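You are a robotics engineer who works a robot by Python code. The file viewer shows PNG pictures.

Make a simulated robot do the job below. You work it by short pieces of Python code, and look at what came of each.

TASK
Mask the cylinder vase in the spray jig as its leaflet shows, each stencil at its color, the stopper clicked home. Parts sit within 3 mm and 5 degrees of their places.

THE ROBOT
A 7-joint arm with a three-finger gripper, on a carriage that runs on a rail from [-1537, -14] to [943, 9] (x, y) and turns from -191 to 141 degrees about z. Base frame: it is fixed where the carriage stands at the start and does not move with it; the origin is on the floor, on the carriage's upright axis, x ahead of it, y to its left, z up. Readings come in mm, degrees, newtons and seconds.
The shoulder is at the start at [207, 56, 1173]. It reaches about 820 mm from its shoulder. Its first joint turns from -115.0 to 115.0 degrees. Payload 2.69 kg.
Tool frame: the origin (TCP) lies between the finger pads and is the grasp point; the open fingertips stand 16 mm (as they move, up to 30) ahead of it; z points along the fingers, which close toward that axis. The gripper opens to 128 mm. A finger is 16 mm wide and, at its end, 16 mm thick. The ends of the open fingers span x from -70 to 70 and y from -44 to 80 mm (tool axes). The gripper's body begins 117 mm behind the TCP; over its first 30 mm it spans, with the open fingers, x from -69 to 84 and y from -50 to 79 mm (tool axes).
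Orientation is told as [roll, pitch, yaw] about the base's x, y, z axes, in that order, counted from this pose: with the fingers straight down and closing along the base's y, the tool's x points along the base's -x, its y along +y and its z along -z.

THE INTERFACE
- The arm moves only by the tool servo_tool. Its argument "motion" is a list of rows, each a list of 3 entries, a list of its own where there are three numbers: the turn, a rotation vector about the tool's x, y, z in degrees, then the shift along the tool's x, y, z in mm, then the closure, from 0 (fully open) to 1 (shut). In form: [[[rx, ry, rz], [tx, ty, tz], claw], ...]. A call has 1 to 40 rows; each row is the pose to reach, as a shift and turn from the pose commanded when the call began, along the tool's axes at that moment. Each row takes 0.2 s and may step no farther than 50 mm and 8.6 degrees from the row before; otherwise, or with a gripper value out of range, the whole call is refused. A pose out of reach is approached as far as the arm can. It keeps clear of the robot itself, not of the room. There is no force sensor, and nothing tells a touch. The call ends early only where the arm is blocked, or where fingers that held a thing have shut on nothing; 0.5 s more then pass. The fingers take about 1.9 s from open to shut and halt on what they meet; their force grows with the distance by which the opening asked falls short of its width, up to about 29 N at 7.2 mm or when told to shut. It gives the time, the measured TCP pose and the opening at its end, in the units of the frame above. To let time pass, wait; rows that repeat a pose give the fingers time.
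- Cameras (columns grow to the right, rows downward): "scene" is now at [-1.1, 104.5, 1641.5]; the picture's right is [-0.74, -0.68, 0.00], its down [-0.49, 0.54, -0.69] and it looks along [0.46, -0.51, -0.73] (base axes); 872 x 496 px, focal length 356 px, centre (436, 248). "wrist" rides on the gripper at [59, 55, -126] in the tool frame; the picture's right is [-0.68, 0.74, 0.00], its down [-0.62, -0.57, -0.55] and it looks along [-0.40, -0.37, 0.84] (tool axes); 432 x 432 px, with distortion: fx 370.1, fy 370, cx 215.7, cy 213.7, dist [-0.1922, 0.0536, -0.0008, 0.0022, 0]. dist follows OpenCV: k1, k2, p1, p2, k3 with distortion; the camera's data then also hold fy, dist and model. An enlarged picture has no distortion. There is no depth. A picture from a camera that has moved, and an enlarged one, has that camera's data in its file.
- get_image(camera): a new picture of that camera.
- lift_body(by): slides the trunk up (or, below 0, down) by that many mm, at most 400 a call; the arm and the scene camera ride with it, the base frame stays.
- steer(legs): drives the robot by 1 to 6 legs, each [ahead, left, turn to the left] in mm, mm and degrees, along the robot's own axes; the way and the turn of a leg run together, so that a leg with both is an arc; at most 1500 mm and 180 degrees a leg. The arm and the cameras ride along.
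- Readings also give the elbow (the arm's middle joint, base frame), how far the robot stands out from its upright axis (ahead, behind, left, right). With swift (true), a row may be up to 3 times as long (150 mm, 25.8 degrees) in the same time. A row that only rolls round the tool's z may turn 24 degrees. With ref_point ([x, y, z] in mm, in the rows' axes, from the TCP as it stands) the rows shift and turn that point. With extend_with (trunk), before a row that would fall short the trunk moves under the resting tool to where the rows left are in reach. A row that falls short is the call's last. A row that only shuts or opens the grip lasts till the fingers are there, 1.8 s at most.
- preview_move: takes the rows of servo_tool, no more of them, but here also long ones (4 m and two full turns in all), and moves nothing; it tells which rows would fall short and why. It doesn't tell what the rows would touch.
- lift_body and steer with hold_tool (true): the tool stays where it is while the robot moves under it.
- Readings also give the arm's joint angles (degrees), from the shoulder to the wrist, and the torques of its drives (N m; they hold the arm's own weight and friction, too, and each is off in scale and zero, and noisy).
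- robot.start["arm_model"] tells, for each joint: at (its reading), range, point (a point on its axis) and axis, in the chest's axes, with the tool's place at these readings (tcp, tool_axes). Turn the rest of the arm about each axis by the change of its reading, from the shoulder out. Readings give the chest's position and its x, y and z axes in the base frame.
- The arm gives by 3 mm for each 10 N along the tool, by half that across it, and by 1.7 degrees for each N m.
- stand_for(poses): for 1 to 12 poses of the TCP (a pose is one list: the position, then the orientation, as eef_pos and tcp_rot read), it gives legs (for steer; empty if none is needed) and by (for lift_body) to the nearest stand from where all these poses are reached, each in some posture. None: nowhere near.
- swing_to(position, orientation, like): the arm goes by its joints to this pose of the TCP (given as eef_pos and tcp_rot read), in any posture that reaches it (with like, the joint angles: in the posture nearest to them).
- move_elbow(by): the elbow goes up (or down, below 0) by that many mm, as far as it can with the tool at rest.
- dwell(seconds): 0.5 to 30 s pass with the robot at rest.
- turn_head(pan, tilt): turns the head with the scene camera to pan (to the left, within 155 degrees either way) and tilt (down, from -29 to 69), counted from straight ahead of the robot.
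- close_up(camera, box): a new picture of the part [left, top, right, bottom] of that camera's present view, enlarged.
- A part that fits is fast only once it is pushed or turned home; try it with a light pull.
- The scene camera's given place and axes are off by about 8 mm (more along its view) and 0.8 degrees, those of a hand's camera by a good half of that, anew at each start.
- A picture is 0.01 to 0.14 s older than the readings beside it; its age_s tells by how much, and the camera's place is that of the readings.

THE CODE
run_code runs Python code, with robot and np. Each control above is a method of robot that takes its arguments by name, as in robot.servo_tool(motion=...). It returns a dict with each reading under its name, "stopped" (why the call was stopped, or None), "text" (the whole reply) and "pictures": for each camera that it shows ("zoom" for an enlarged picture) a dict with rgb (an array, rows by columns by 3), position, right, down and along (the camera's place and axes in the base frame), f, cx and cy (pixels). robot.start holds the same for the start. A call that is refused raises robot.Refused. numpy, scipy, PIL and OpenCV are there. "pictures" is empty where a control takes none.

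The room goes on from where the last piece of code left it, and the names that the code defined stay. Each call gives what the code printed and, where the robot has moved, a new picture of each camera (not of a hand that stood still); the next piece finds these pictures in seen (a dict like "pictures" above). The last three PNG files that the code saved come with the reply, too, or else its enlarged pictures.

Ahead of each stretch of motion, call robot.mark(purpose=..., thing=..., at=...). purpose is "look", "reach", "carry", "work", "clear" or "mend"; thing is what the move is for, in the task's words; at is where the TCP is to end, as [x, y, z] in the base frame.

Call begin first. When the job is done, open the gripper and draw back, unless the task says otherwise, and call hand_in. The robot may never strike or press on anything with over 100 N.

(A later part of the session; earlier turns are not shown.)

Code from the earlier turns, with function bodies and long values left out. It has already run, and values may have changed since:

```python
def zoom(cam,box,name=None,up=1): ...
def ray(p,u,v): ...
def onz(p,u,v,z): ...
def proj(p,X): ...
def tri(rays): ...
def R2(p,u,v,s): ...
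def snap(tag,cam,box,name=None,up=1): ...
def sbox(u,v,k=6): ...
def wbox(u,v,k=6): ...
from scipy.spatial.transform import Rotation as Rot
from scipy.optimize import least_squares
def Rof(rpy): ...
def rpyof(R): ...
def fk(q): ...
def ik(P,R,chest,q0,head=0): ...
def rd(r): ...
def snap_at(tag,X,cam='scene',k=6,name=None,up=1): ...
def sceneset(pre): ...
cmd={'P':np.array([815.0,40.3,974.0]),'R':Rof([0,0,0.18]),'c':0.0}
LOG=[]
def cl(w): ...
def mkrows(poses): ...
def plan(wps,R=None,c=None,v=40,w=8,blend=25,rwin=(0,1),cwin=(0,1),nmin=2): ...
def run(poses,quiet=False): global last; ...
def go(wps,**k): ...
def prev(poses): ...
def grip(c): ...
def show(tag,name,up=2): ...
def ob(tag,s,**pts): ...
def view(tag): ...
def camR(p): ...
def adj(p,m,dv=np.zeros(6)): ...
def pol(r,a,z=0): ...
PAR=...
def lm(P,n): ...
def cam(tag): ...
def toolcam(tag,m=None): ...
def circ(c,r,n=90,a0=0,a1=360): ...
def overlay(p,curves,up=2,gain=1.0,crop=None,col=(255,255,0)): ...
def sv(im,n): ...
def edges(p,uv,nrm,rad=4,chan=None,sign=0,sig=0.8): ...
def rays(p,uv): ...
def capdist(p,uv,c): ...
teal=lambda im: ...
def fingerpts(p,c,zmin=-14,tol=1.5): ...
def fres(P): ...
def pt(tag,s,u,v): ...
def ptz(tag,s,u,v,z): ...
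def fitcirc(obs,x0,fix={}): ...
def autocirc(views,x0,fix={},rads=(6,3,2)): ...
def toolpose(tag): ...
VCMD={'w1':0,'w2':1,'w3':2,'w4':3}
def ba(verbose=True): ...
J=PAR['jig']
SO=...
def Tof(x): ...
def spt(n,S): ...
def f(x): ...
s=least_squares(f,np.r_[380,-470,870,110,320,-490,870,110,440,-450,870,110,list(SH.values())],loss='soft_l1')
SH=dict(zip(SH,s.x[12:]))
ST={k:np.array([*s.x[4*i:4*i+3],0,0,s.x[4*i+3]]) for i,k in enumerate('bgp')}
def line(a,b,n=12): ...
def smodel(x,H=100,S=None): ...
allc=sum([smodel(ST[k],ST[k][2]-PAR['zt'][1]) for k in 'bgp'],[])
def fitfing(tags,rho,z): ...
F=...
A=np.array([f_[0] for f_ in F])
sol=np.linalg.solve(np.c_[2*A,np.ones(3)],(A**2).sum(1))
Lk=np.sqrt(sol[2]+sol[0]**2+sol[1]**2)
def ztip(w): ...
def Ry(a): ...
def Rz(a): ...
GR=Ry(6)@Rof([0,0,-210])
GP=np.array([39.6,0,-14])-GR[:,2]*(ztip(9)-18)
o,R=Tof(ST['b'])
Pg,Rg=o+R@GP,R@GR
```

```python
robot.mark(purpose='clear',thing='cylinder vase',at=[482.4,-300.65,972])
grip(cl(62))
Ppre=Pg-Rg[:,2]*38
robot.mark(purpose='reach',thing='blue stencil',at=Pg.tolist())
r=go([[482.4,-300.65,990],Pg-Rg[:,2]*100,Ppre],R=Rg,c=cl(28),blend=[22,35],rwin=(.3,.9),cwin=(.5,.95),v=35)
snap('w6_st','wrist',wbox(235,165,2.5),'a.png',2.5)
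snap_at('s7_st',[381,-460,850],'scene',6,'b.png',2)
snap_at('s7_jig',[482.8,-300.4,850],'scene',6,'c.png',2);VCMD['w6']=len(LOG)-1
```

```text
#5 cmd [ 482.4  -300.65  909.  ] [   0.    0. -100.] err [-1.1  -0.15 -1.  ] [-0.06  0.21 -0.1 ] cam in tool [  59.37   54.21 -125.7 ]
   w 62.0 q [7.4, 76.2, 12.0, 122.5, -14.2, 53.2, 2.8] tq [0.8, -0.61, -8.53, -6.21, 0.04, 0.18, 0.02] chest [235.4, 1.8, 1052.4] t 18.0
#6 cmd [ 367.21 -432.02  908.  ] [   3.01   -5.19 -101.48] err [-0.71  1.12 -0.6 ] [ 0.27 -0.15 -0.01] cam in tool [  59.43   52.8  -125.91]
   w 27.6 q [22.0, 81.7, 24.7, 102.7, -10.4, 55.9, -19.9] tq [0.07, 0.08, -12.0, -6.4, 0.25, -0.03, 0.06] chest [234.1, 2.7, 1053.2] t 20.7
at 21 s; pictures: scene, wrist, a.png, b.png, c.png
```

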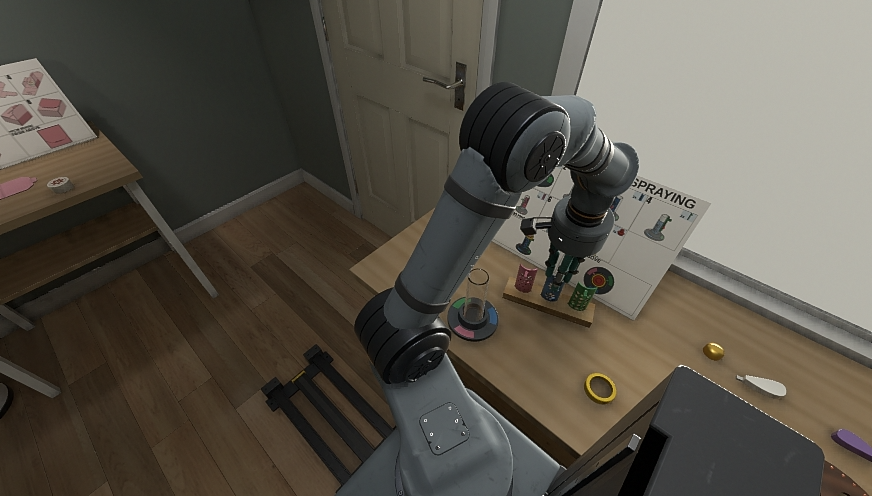

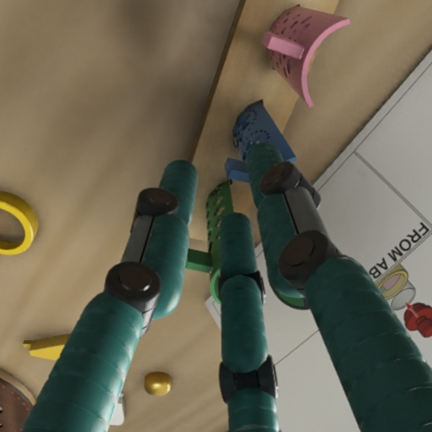

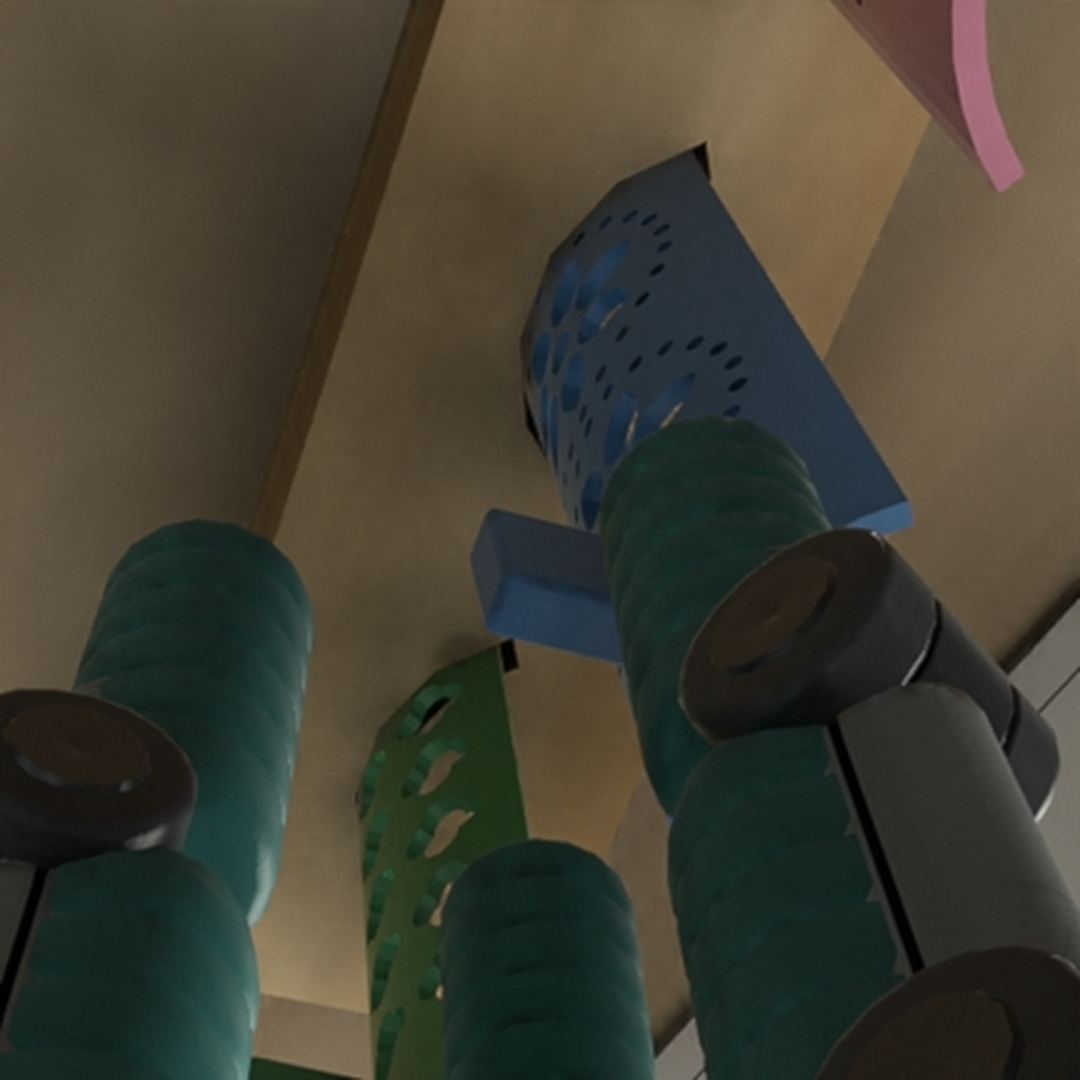

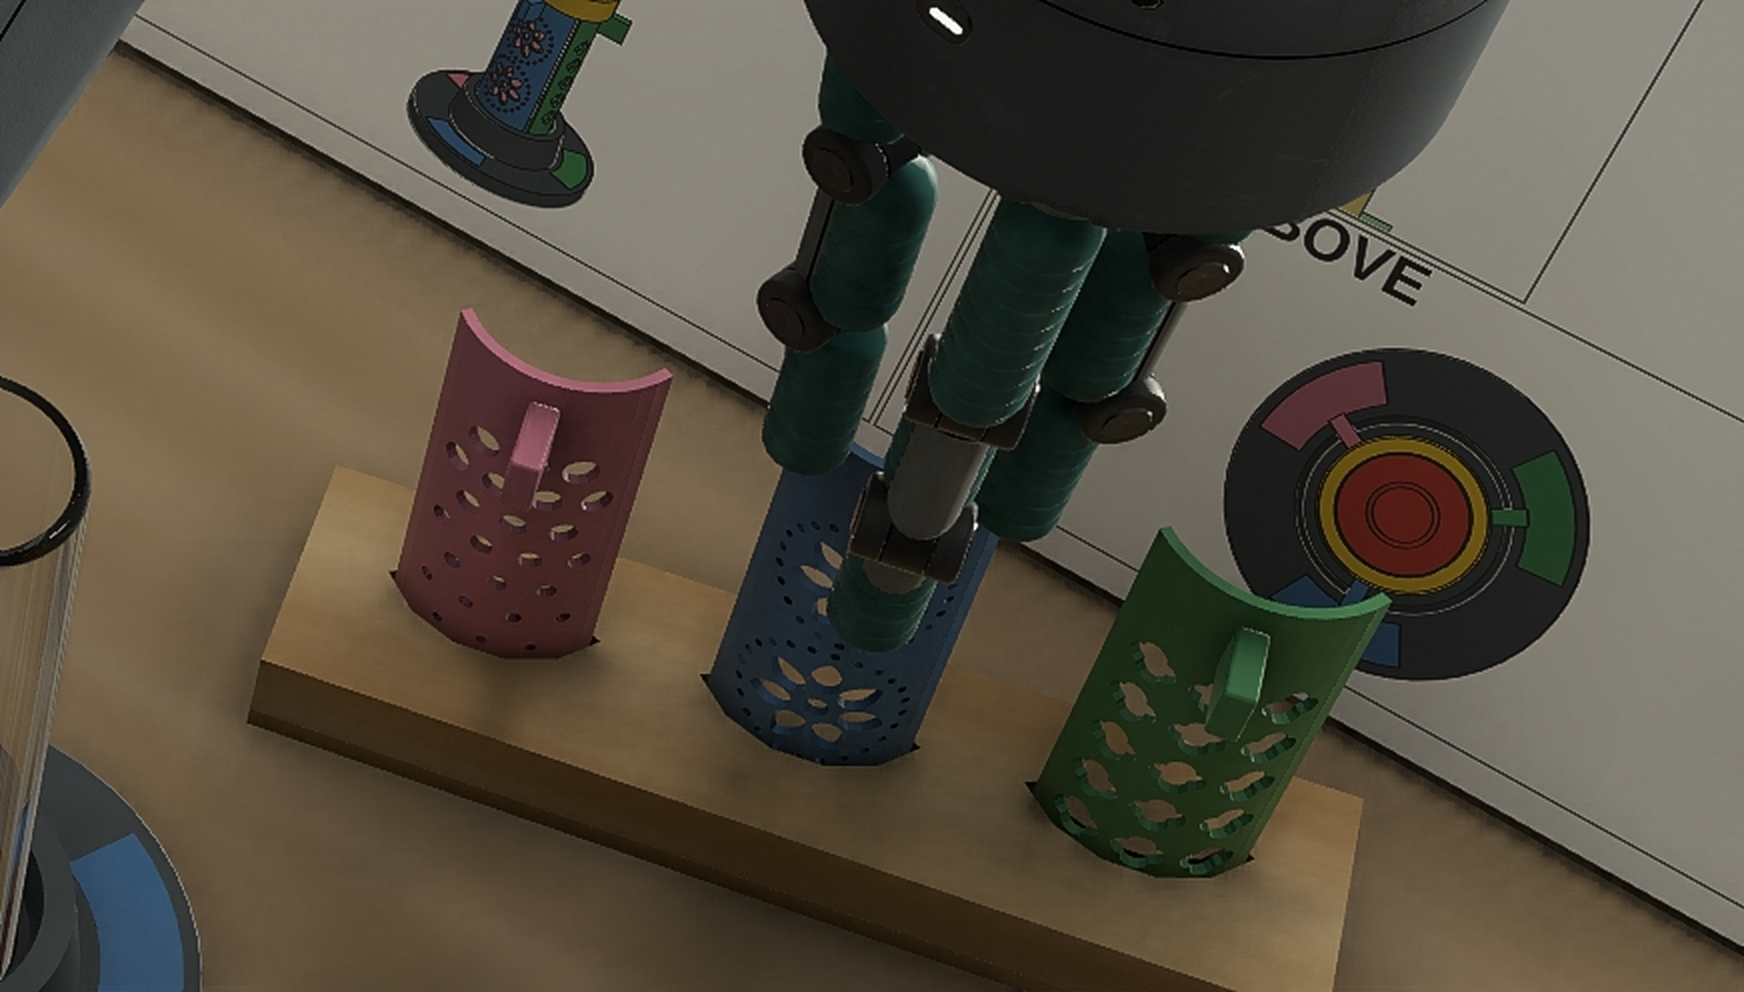

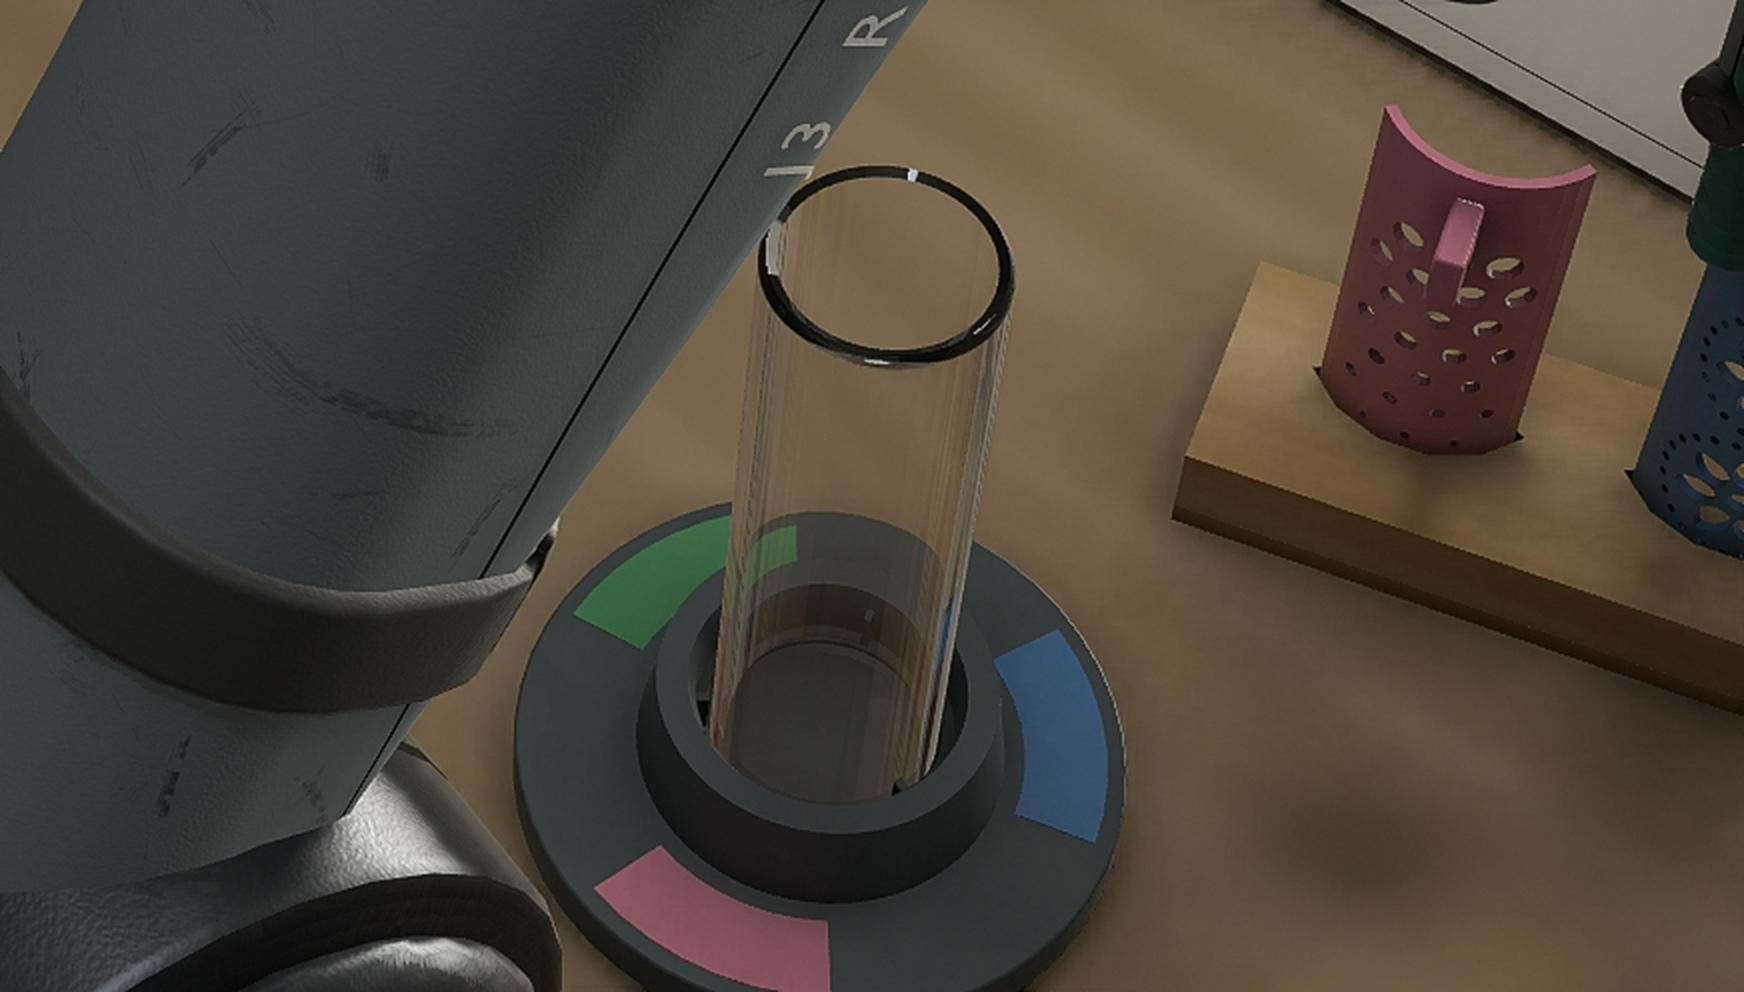

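```python
snap('w6_pink','wrist',wbox(303,58,3.6),'a.png',2.5)
snap('w6_green','wrist',wbox(245,255,3.2),'b.png',2.5)
snap('w6_ring','wrist',wbox(20,222,5))
ob('w6_st',2.5,Sb1=(706,141),Sg1=(512,638))
ob('s7_st',2,Ra=(262,659),Rb=(336,466),Rc=(1364,799),Ta=(248,722),Sp1=(389,572),Sb1=(700,675),Sg1=(1025,783))
ob('s7_jig',2,Jgop=(573,614),Jgip=(642,649),Jpom=(594,887),Jpim=(661,845),Jpip=(828,921),Jbom=(1096,842),Jbim=(1016,812),Jbop=(1059,629))
sv(overlay(cam('w6_st'),allc,2.5,1.3),'c.png')
```

```text
at 21 s; pictures: a.png, b.png, c.png
```

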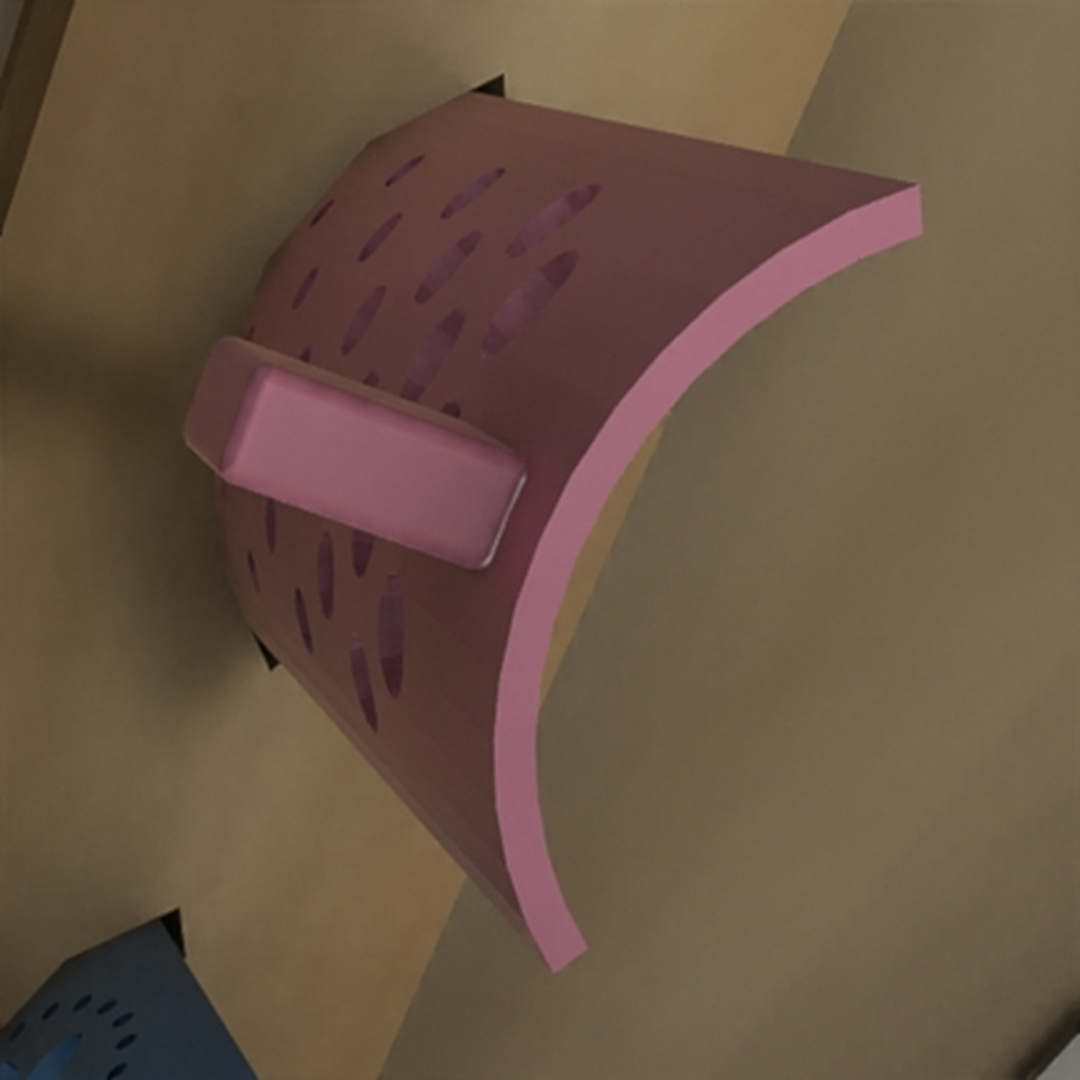

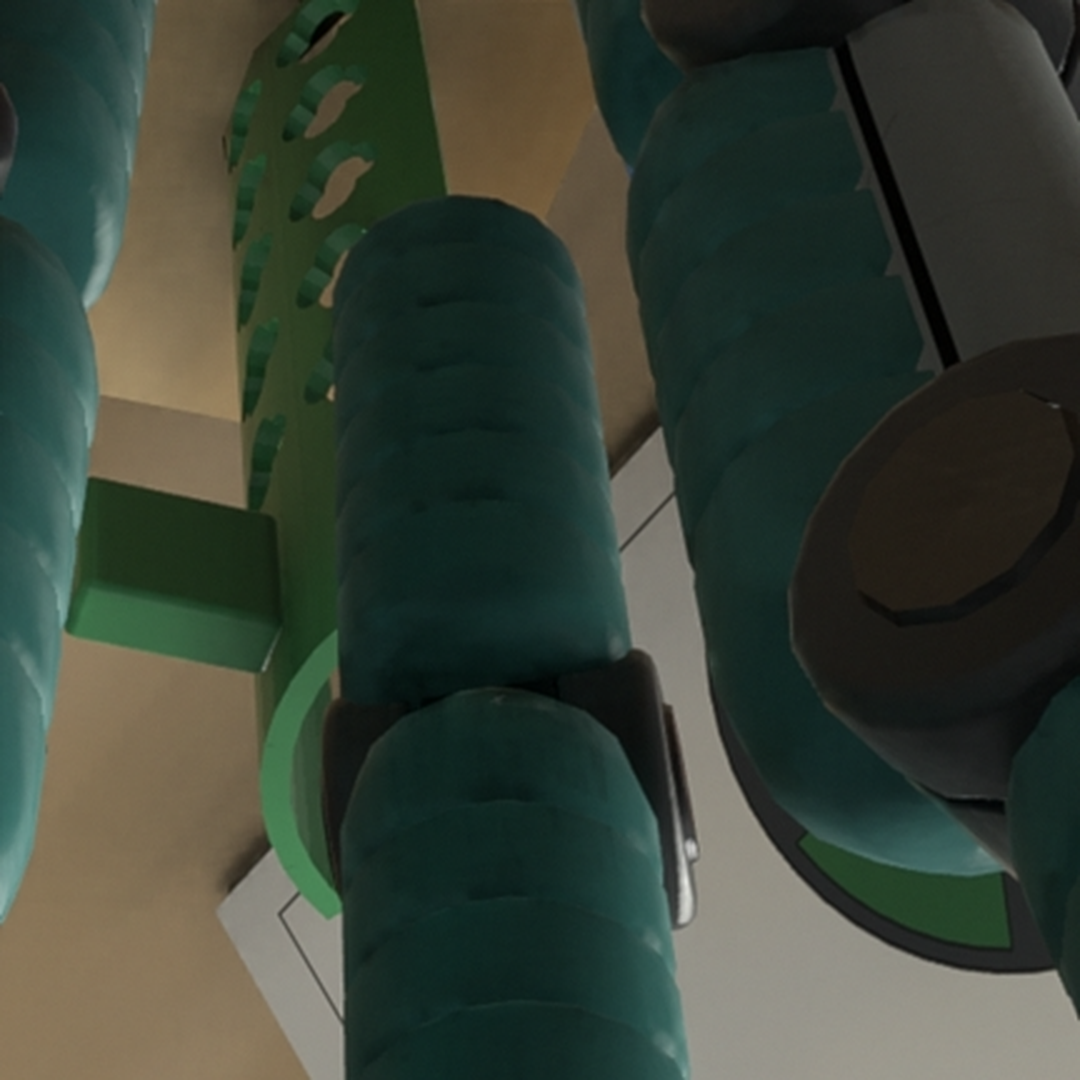

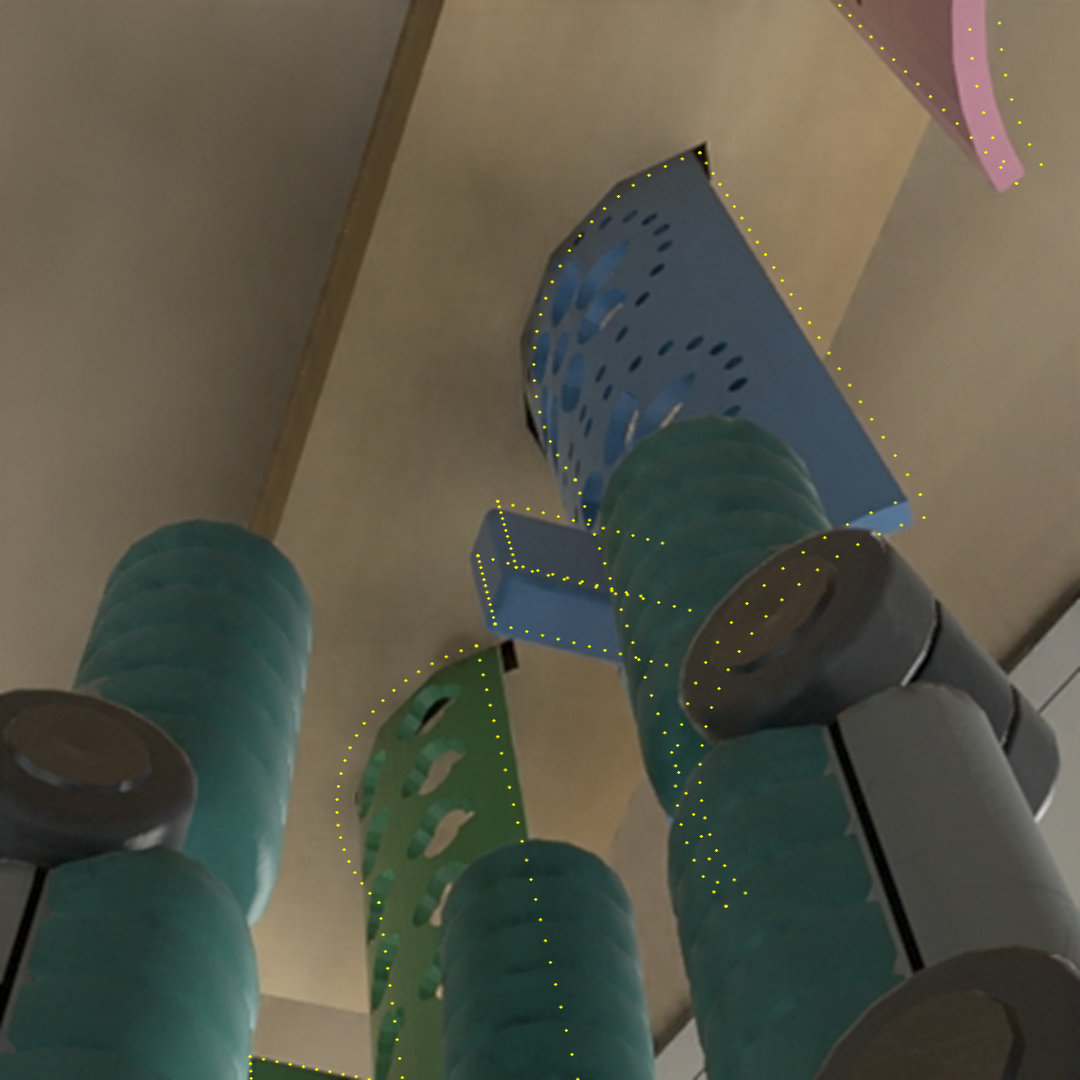

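```python
ob('w6_pink',2.5,Sp1=(503,73),Sp2=(271,671),Sb1=(180,907),Lpom=(920,183),Lpop=(556,973),Lpip=(588,949))
ob('s2_rack',2,Lpom=(537,66),Lpop=(750,128),Lpip=(742,121));ob('w4_st',2.5,Lpop=(629,512),Lpip=(649,503));ob('w1_rack',2.5,Lpom=(746,633))
ob('w6_green',2.5,L3=(279,914));ob('w2_st',2.5,L3=(856,738))
for n in ('Lpom','Lpop','Lpip'): PAR[n]=np.array([440,-440,875.])
ba();J=PAR['jig']
SH.update(H=106.,t=6.,rt=40.3,z1=7.5,z2=20.5)
def scurve(n,u,S):
    """named model edge at parameters u in 0..1"""
    u=np.asarray(u,float);sg=1 if n[-1]=='p' else -1
    if n=='ao': return pol(S['ro'],(2*u-1)*S['th'],0)
    if n=='ai': return pol(S['ri'],(2*u-1)*S['th'],0)
    if n=='ab': return pol(S['ro'],(2*u-1)*S['th'],-S['H'])
    if n=='ac': return pol(S['ri'],(2*u-1)*S['th'],-S['H'])
    if n[0]=='e': return pol(S['ro'],sg*S['th'],-u*S['H'])
    if n[0]=='f': return pol(S['ri'],sg*S['th'],-u*S['H'])
    if n[0]=='r': return pol(S['ri']+u*(S['ro']-S['ri']),sg*S['th'],0)
def sfit(x0,spec,free=(),rads=(5,3,2),prior=None,cams=None,verbose=True):
    """x0: {key:pose}; spec: (key,tag,[(curve,u0,u1)..])"""
    keys=list(x0);x=np.r_[np.concatenate([x0[k] for k in keys]),[SH[n] for n in free]];xi=x.copy()
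    def un(x):
        S=dict(SH);S.update(zip(free,x[6*len(keys):]));return {k:x[6*i:6*i+6] for i,k in enumerate(keys)},S
    for rad in rads:
        X,S=un(x);D=[]
        for k,t,cs in spec:
            p=cam(t) if isinstance(t,str) else t;o,R=Tof(X[k])
            for n,u0,u1 in cs:
                u=np.linspace(u0,u1,4 if n[0]=='r' else max(5,int(30*(u1-u0))))
                uv=proj(p,o+scurve(n,u,S)@R.T);tg=proj(p,o+scurve(n,u+1e-3,S)@R.T)-uv
                nr=np.c_[tg[:,1],-tg[:,0]];nr/=np.linalg.norm(nr,axis=1,keepdims=True)
                e,s_,ok=edges(p,uv,nr,rad if p['rgb'].shape[1]<500 else min(rad,2.5));ok&=s_>2
                if ok.any(): D.append((k,p,n,u[ok],e[ok],nr[ok],t if isinstance(t,str) else ''))
        def parts(x):
            X,S=un(x);T={k:Tof(X[k]) for k in keys}
            return [((proj(p,T[k][0]+scurve(n,u,S)@T[k][1].T)-e)*nr).sum(1) for k,p,n,u,e,nr,_ in D]
        s=least_squares(lambda x:np.r_[np.concatenate(parts(x)),(x-xi)*(0.05 if prior is None else prior)],x,loss='cauchy',f_scale=.7);x=s.x
    X,S=un(x)
    if verbose:
        sd=np.sqrt(np.diag(np.linalg.pinv(s.jac.T@s.jac)))
        for i,k in enumerate(keys): print(k,X[k],'+-',sd[6*i:6*i+6])
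        print({n:round(S[n],2) for n in free},[(d[0],d[6],d[2],round(float(np.median(r_)),1),round(float(np.median(np.abs(r_))),1)) for d,r_ in zip(D,parts(x)) if np.median(np.abs(r_))>.5])
    return X,S
for k in 'pg':
    d=pol(1,ST[k][5]);ST[k][3:5]=-2.1*np.cross([0,0,1],d)[:2]
top=[('ao',.03,.97),('ai',.03,.97),('rm',.3,.7),('rp',.3,.7)]
spec=[('p','w6_pink',top+[('em',.02,.8),('ep',.2,.8)]),('p','s2_rack',top+[('em',.02,.78),('ep',.02,.78)]),('b','s2_rack',top+[('em',.02,.78),('ep',.02,.78)]),('g','s2_rack',top+[('em',.02,.78),('ep',.02,.78)]),
 ('p','w1_st1',top+[('em',.02,.78)]),('b','w1_st2',top+[('em',.02,.78)]),('g','w1_st2',top+[('em',.02,.78)]),('b','w5_st',top+[('em',.02,.78)]),('b','w4_st',top+[('em',.02,.78)]),('b','w6_st',[('em',.02,.75),('rm',.3,.7)]),
 ('b','w2_st',top+[('fp',.02,.7)]),('g','w2_st',top+[('fp',.02,.7)]),('g','w6_st',[('em',.35,.75)]),('g','w6_green',[('ao',.3,.95),('ai',.35,.8)])]
ST,SH=sfit(ST,spec,free=('ri','ro','th'))
P6,R6=toolpose('w6_st');print('tool err',P6-cmd['P'],Rot.from_matrix(R6@cmd['R'].T).as_rotvec(degrees=True))
allc=sum([smodel(ST[k],ST[k][2]-PAR['zt'][1]) for k in 'bgp'],[])
sv(np.hstack([overlay(cam(t),allc,2,1.3) for t in ('w6_st','w6_pink')]),'a.png');sv(overlay(cam('s2_rack'),allc,2,1.3),'b.png')
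```

```text
ms [ 2.25  4.04 11.37  0.54  0.27  0.3 ] +- [0.88 1.19 1.28 0.06 0.05 0.05]
mw [-4.66 -1.69 -1.27  0.34 -0.1  -0.25] +- [0.23 0.57 1.01 0.06 0.08 0.03]
jig [ 482.95 -300.62  777.06  104.15   39.97   55.99   26.01] +- [0.36 0.38 1.2  0.06 0.06 0.08 0.02]
zt [764.99 786.65] +- [1.21 1.2 ]
vs0 [-0.06  0.01  0.01  0.01 -0.   -0.01] +- [0.28 0.27 0.27 0.02 0.02 0.02]
vs1 [-0.07  0.03  0.05  0.01  0.01 -0.  ] +- [0.27 0.25 0.26 0.02 0.02 0.02]
vs2 [ 0.06 -0.07 -0.04 -0.01  0.    0.  ] +- [0.26 0.24 0.25 0.02 0.02 0.02]
vw1 [ 0.24  0.36  0.22 -0.15  0.13  0.  ] +- [0.41 0.4  0.45 0.07 0.07 0.05]
Stop [ 685.15 -368.67  803.13] +- [0.73 0.87 1.54]
vw0 [ 0.29 -0.35 -0.38 -0.14 -0.05 -0.01] +- [0.81 0.76 0.76 0.09 0.09 0.08]
fing [71.93  7.64  7.94] +- [0.28 0.98 0.04]
vw2 [ 0.1  -0.15 -0.38 -0.11  0.07 -0.05] +- [0.38 0.45 0.38 0.08 0.07 0.06]
vw4 [-2.21 -0.1   0.91 -0.05 -0.09  0.04] +- [0.44 0.38 0.35 0.08 0.09 0.06]
vs5 [ 0.02 -0.03 -0.01 -0.01 -0.    0.  ] +- [0.26 0.26 0.28 0.02 0.02 0.02]
vw5 [ 0.27 -0.09  0.29 -0.07 -0.05 -0.  ] +- [0.46 0.46 0.36 0.1  0.1  0.07]
vw6 [ 1.35 -0.05  0.13 -0.19  0.16  0.  ] +- [0.39 0.4  0.36 0.08 0.07 0.07]
vs7 [ 0.04  0.06 -0.02 -0.01 -0.01  0.01] +- [0.26 0.25 0.26 0.02 0.02 0.02]
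rms 0.29646399986692473
b [ 381.37 -474.84  874.65   -0.01   -0.06  108.35] +- [0.06 0.1  0.06 0.09 0.06 0.12]
g [ 318.08 -491.27  874.99   -0.65   -0.74  108.43] +- [0.08 0.1  0.2  0.6  0.13 0.31]
p [ 441.96 -450.38  875.61   -2.4    -0.57  108.17] +- [0.04 0.1  0.09 0.09 0.05 0.14]
{'ri': np.float64(22.31), 'ro': np.float64(24.62), 'th': np.float64(56.21)} [('p', 'w6_pink', 'rm', -0.9, 0.9), ('g', 's2_rack', 'rp', -0.5, 0.5), ('p', 'w1_st1', 'rm', 0.6, 0.6), ('b', 'w1_st2', 'ai', -0.8, 0.8), ('b', 'w1_st2', 'rm', 1.3, 1.3), ('b', 'w1_st2', 'rp', -0.6, 0.6), ('b', 'w1_st2', 'em', 0.5, 0.5), ('g', 'w1_st2', 'rm', 1.1, 1.1), ('g', 'w1_st2', 'em', -9.8, 9.8), ('b', 'w5_st', 'ao', 1.0, 1.0), ('b', 'w5_st', 'ai', 0.7, 0.7), ('b', 'w5_st', 'rp', 1.4, 1.4), ('g', 'w2_st', 'rp', 0.8, 0.8), ('g', 'w2_st', 'fp', -9.3, 9.3)]
tool err [-0.27  0.8  -0.6 ] [ 0.22 -0.09  0.11]
at 21 s; pictures: a.png, b.png
```

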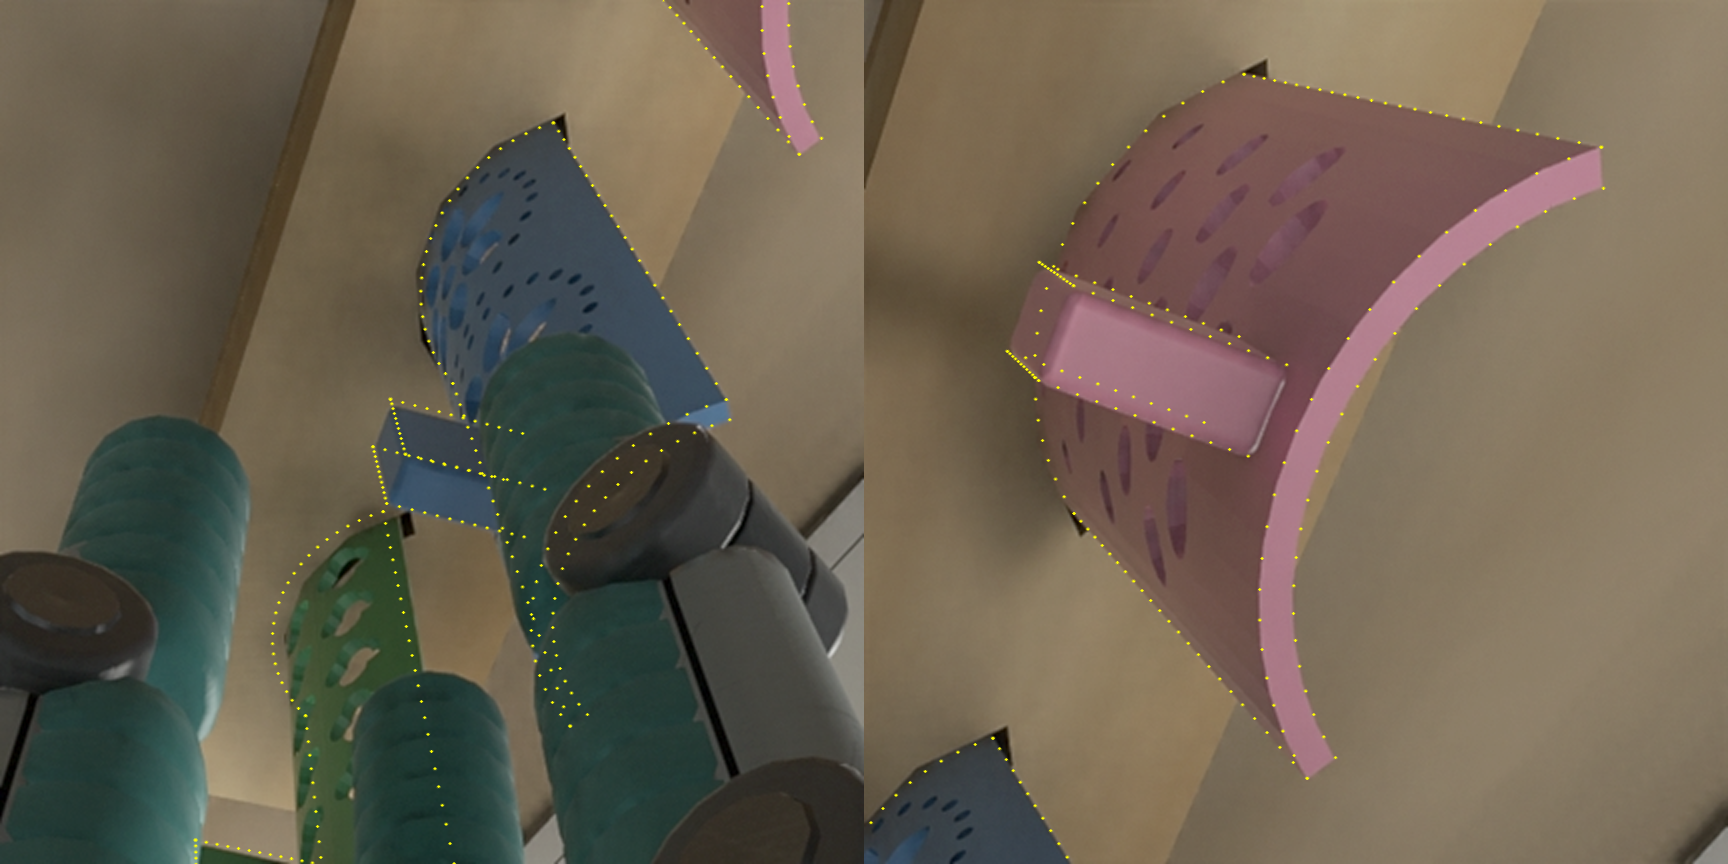

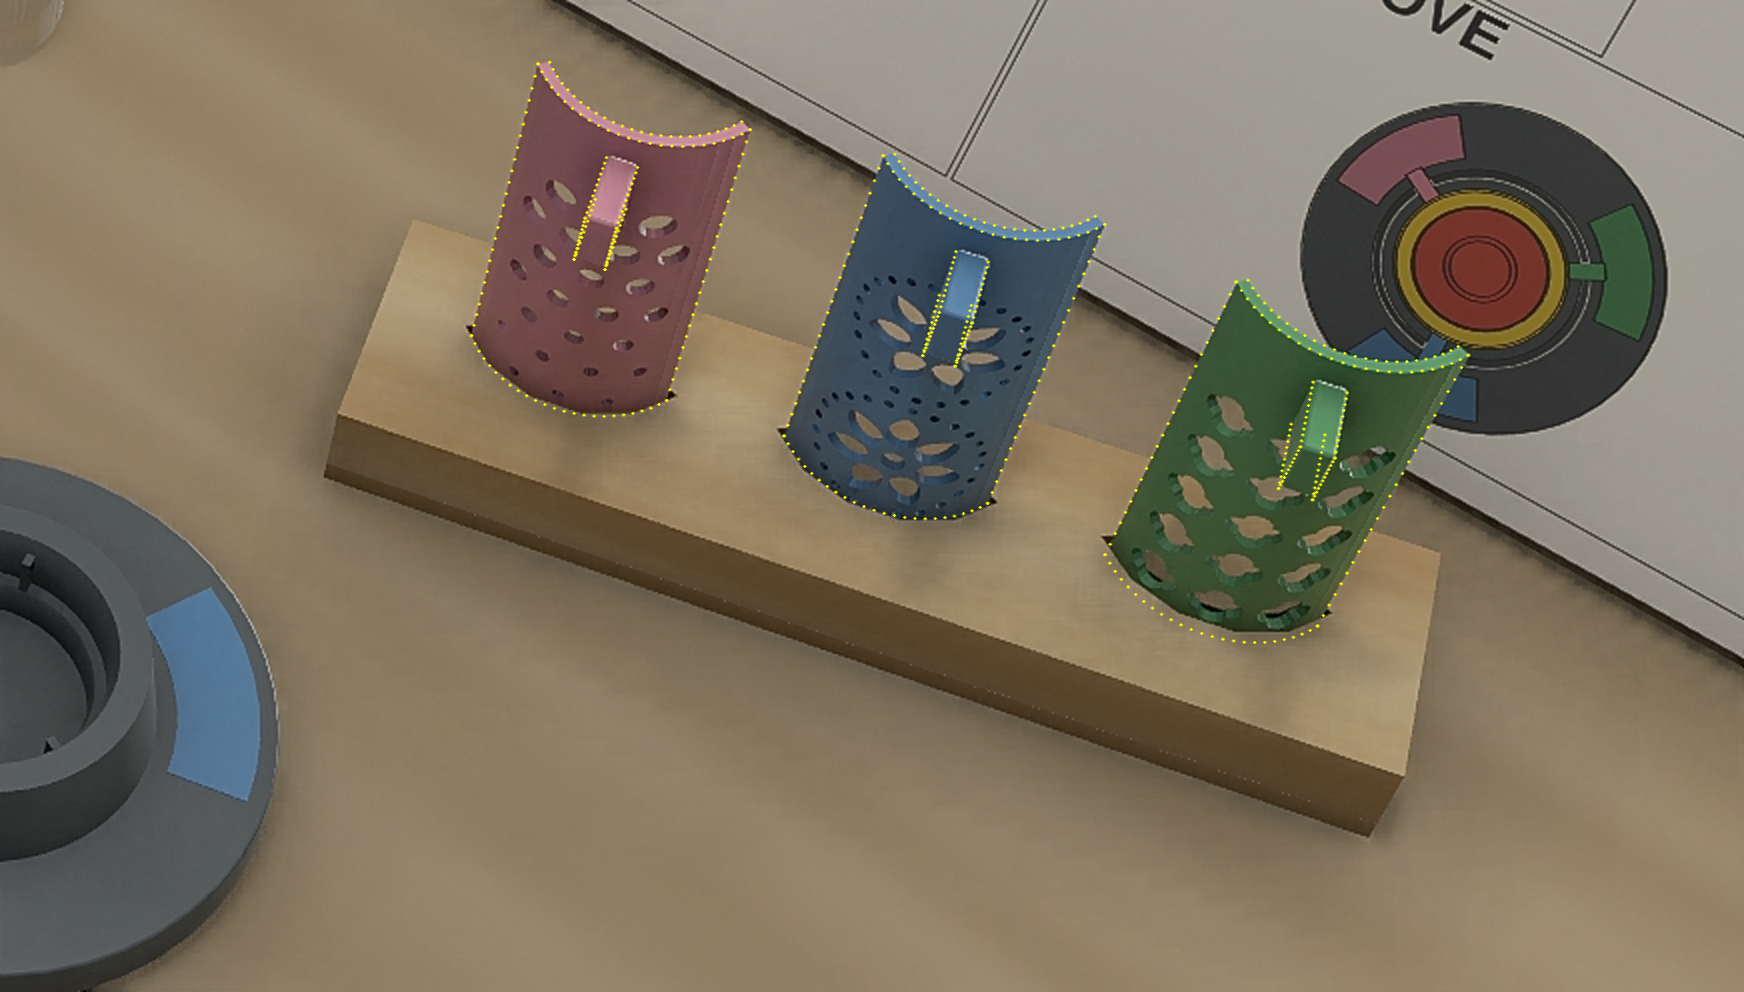

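```python
ST['g'][3:5]=[-2.9,-0.9];ST['g'][2]=875.7
Xg,_=sfit({'g':ST['g']},[s_ for s_ in spec if s_[0]=='g']);ST['g']=Xg['g']
def target(x,tag):
    o,R=Tof(x);Pm,Rm=toolpose(tag)
    return o+R@GP-(Pm-cmd['P']),(cmd['R']@Rm.T)@R@GR
Pg,Rg=target(ST['b'],'w6_st');print(Pg,rpyof(Rg))
robot.mark(purpose='reach',thing='blue stencil',at=Pg.tolist())
pl=plan([Pg],R=Rg,c=cl(20),v=14)
r=run(pl+[(Pg,Rg,1.0)])
VCMD['w7']=len(LOG)-1
snap('w7_st','wrist',wbox(250,165,2.5),'a.png',2.5)
snap('w7_pink','wrist',wbox(303,58,3))
snap_at('s8_st',[381,-460,850],'scene',6,'b.png',2);
```

```text
g [ 318.01 -491.33  875.46   -2.16   -0.92  107.9 ] +- [0.07 0.05 0.07 0.09 0.09 0.16]
{} [('g', 'w1_st2', 'rp', -0.7, 0.7), ('g', 'w2_st', 'rm', -0.7, 0.7), ('g', 'w2_st', 'rp', 0.5, 0.5)]
[ 368.85 -437.1   870.83] [   3.02   -5.43 -101.9 ]
#7 cmd [ 368.85 -437.1   870.83] [   3.02   -5.43 -101.9 ] err [-0.65  0.6  -0.53] [ 0.33 -0.05  0.09] cam in tool [  58.42   55.56 -124.41]
   w 8.8 q [20.4, 82.6, 30.0, 103.8, -8.0, 48.0, -16.8] tq [0.83, -0.46, -12.51, -6.33, 0.13, 0.06, 0.02] chest [234.2, 2.7, 1053.2] t 22.9
at 23 s; pictures: scene, wrist, a.png, b.png
```

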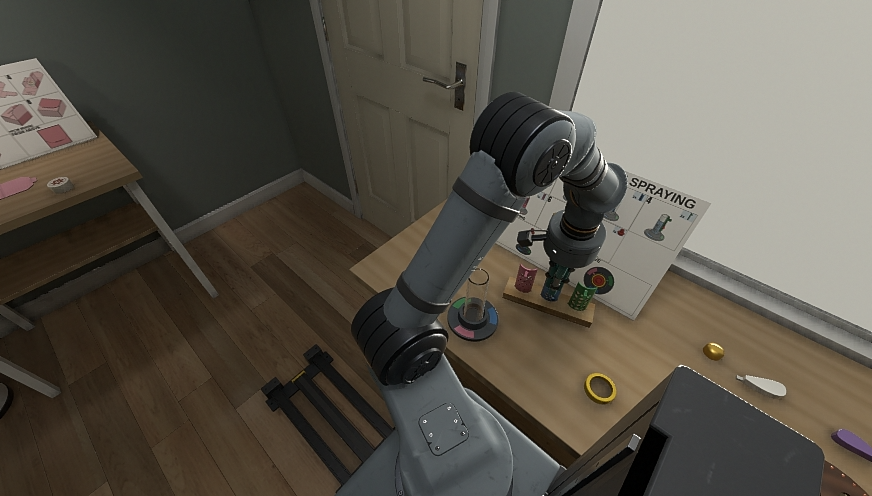

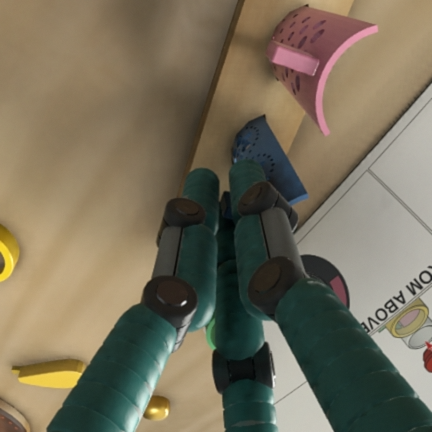

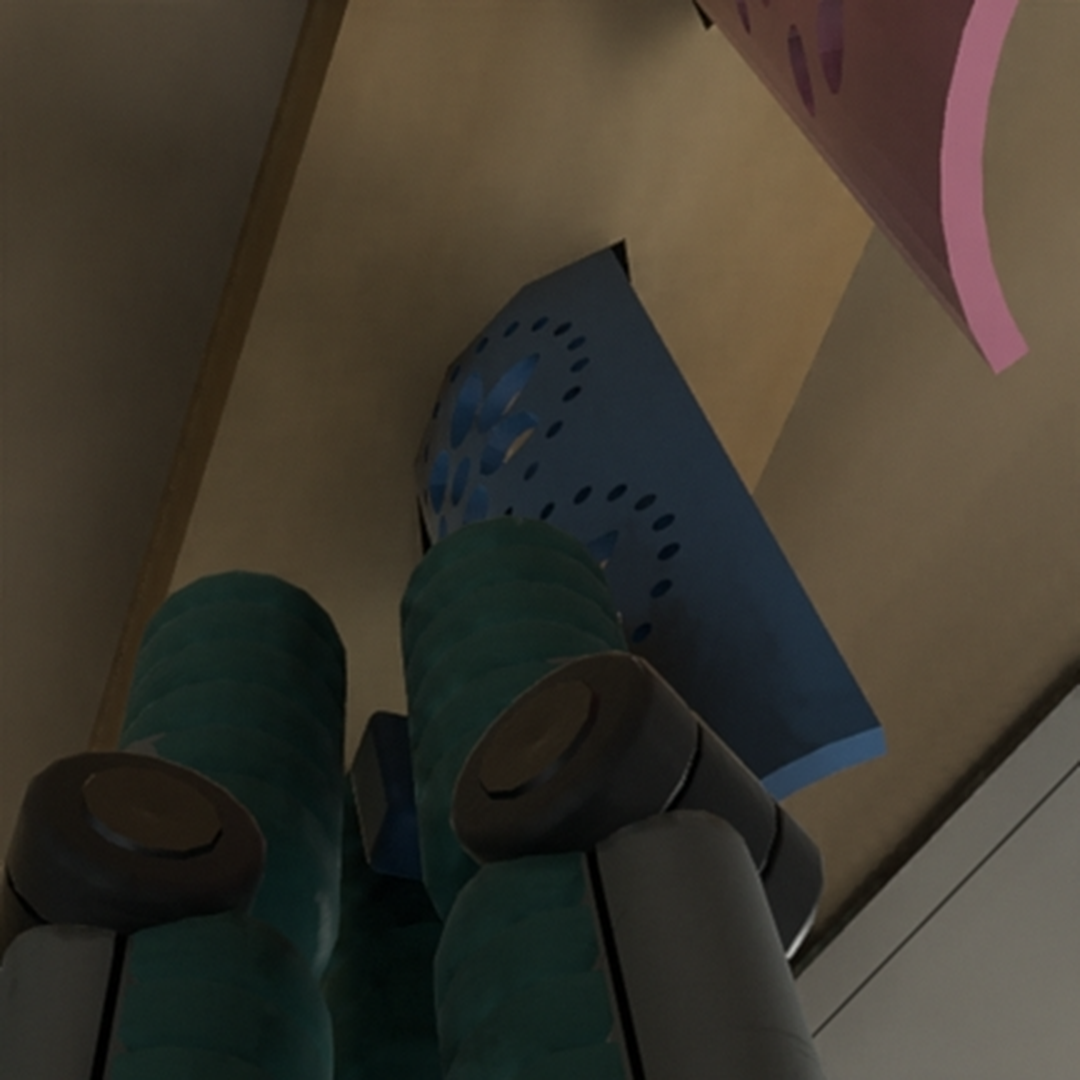

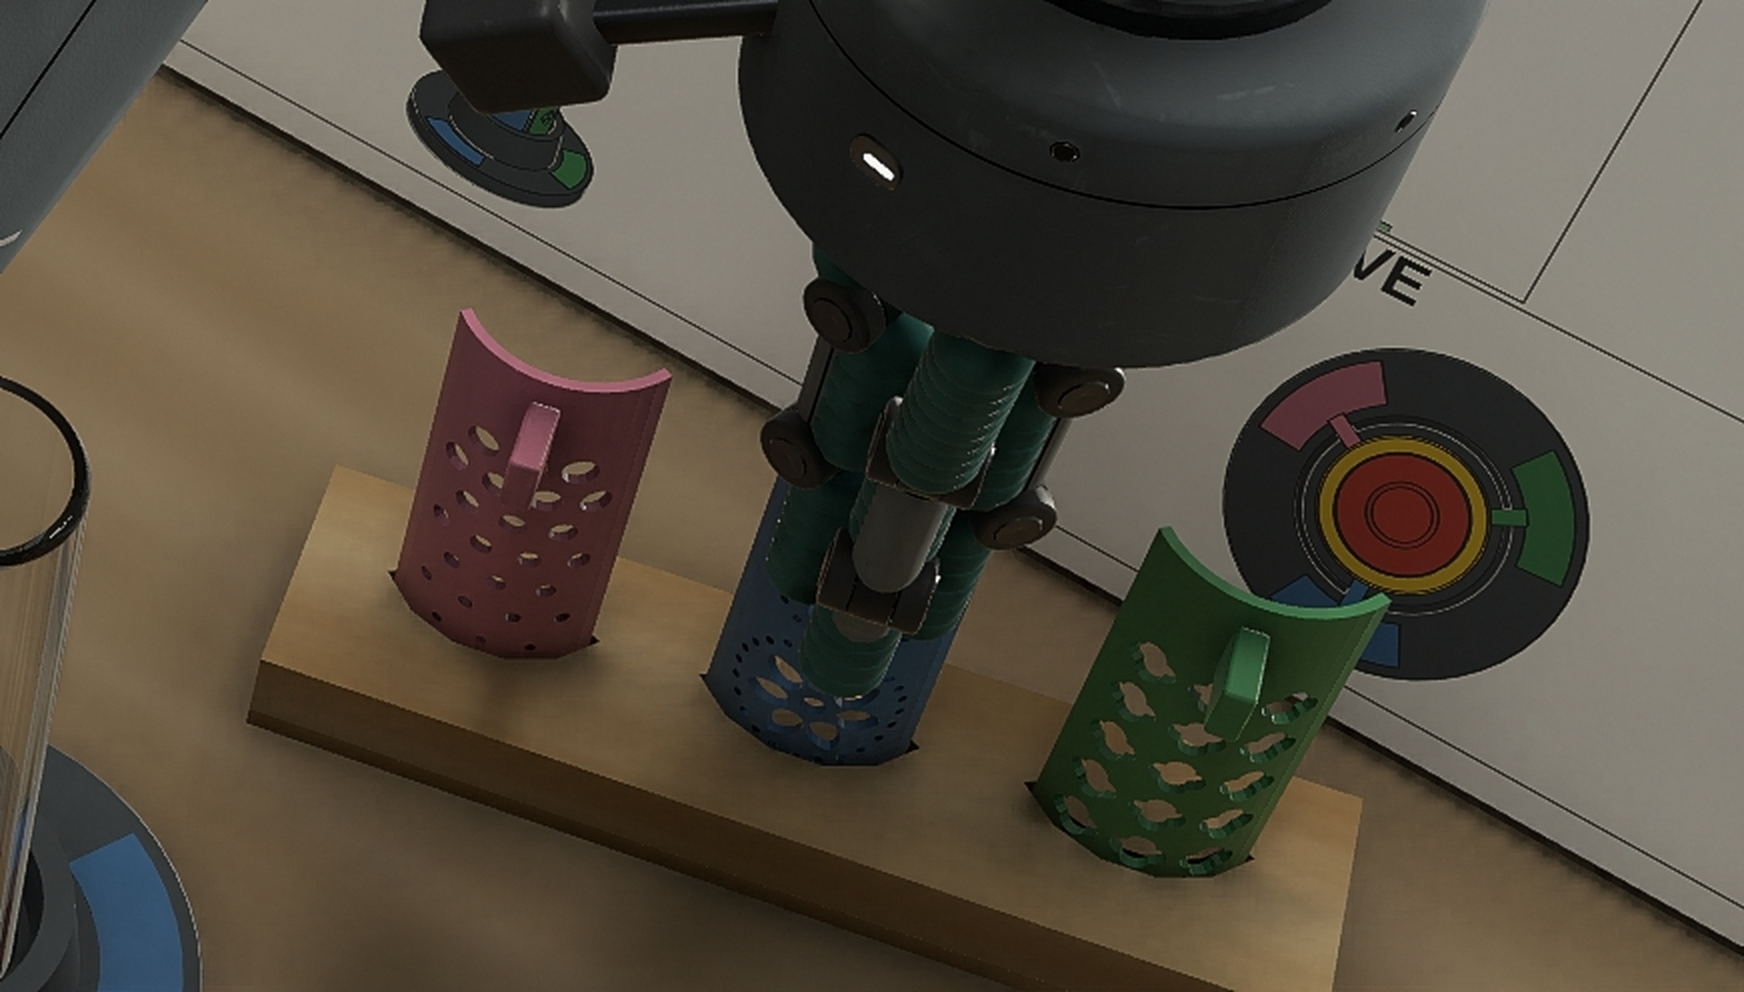

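```python
robot.mark(purpose='carry',thing='blue stencil',at=[454.5,-328.2,887])
r=go([Pg+[0,0,42]],v=12)
snap('w8_st','wrist',wbox(262,160,3.2),'a.png',2.5)
snap_at('s9_st',[381,-460,850],'scene',6,'b.png',2);snap('w8_pink','wrist',wbox(303,58,3));VCMD['w8']=len(LOG)-1
```

```text
#8 cmd [ 368.85 -437.1   912.83] [   3.02   -5.43 -101.9 ] err [0.95 0.6  0.67] [ 0.15  0.09 -0.02] cam in tool [  59.8    56.25 -126.22]
   w 8.8 q [22.5, 80.2, 24.6, 101.5, -11.3, 57.1, -18.5] tq [1.12, -0.27, -11.63, -6.71, 0.17, 0.1, 0.01] chest [234.1, 2.9, 1053.2] t 24.4
at 24 s; pictures: scene, wrist, a.png, b.png
```

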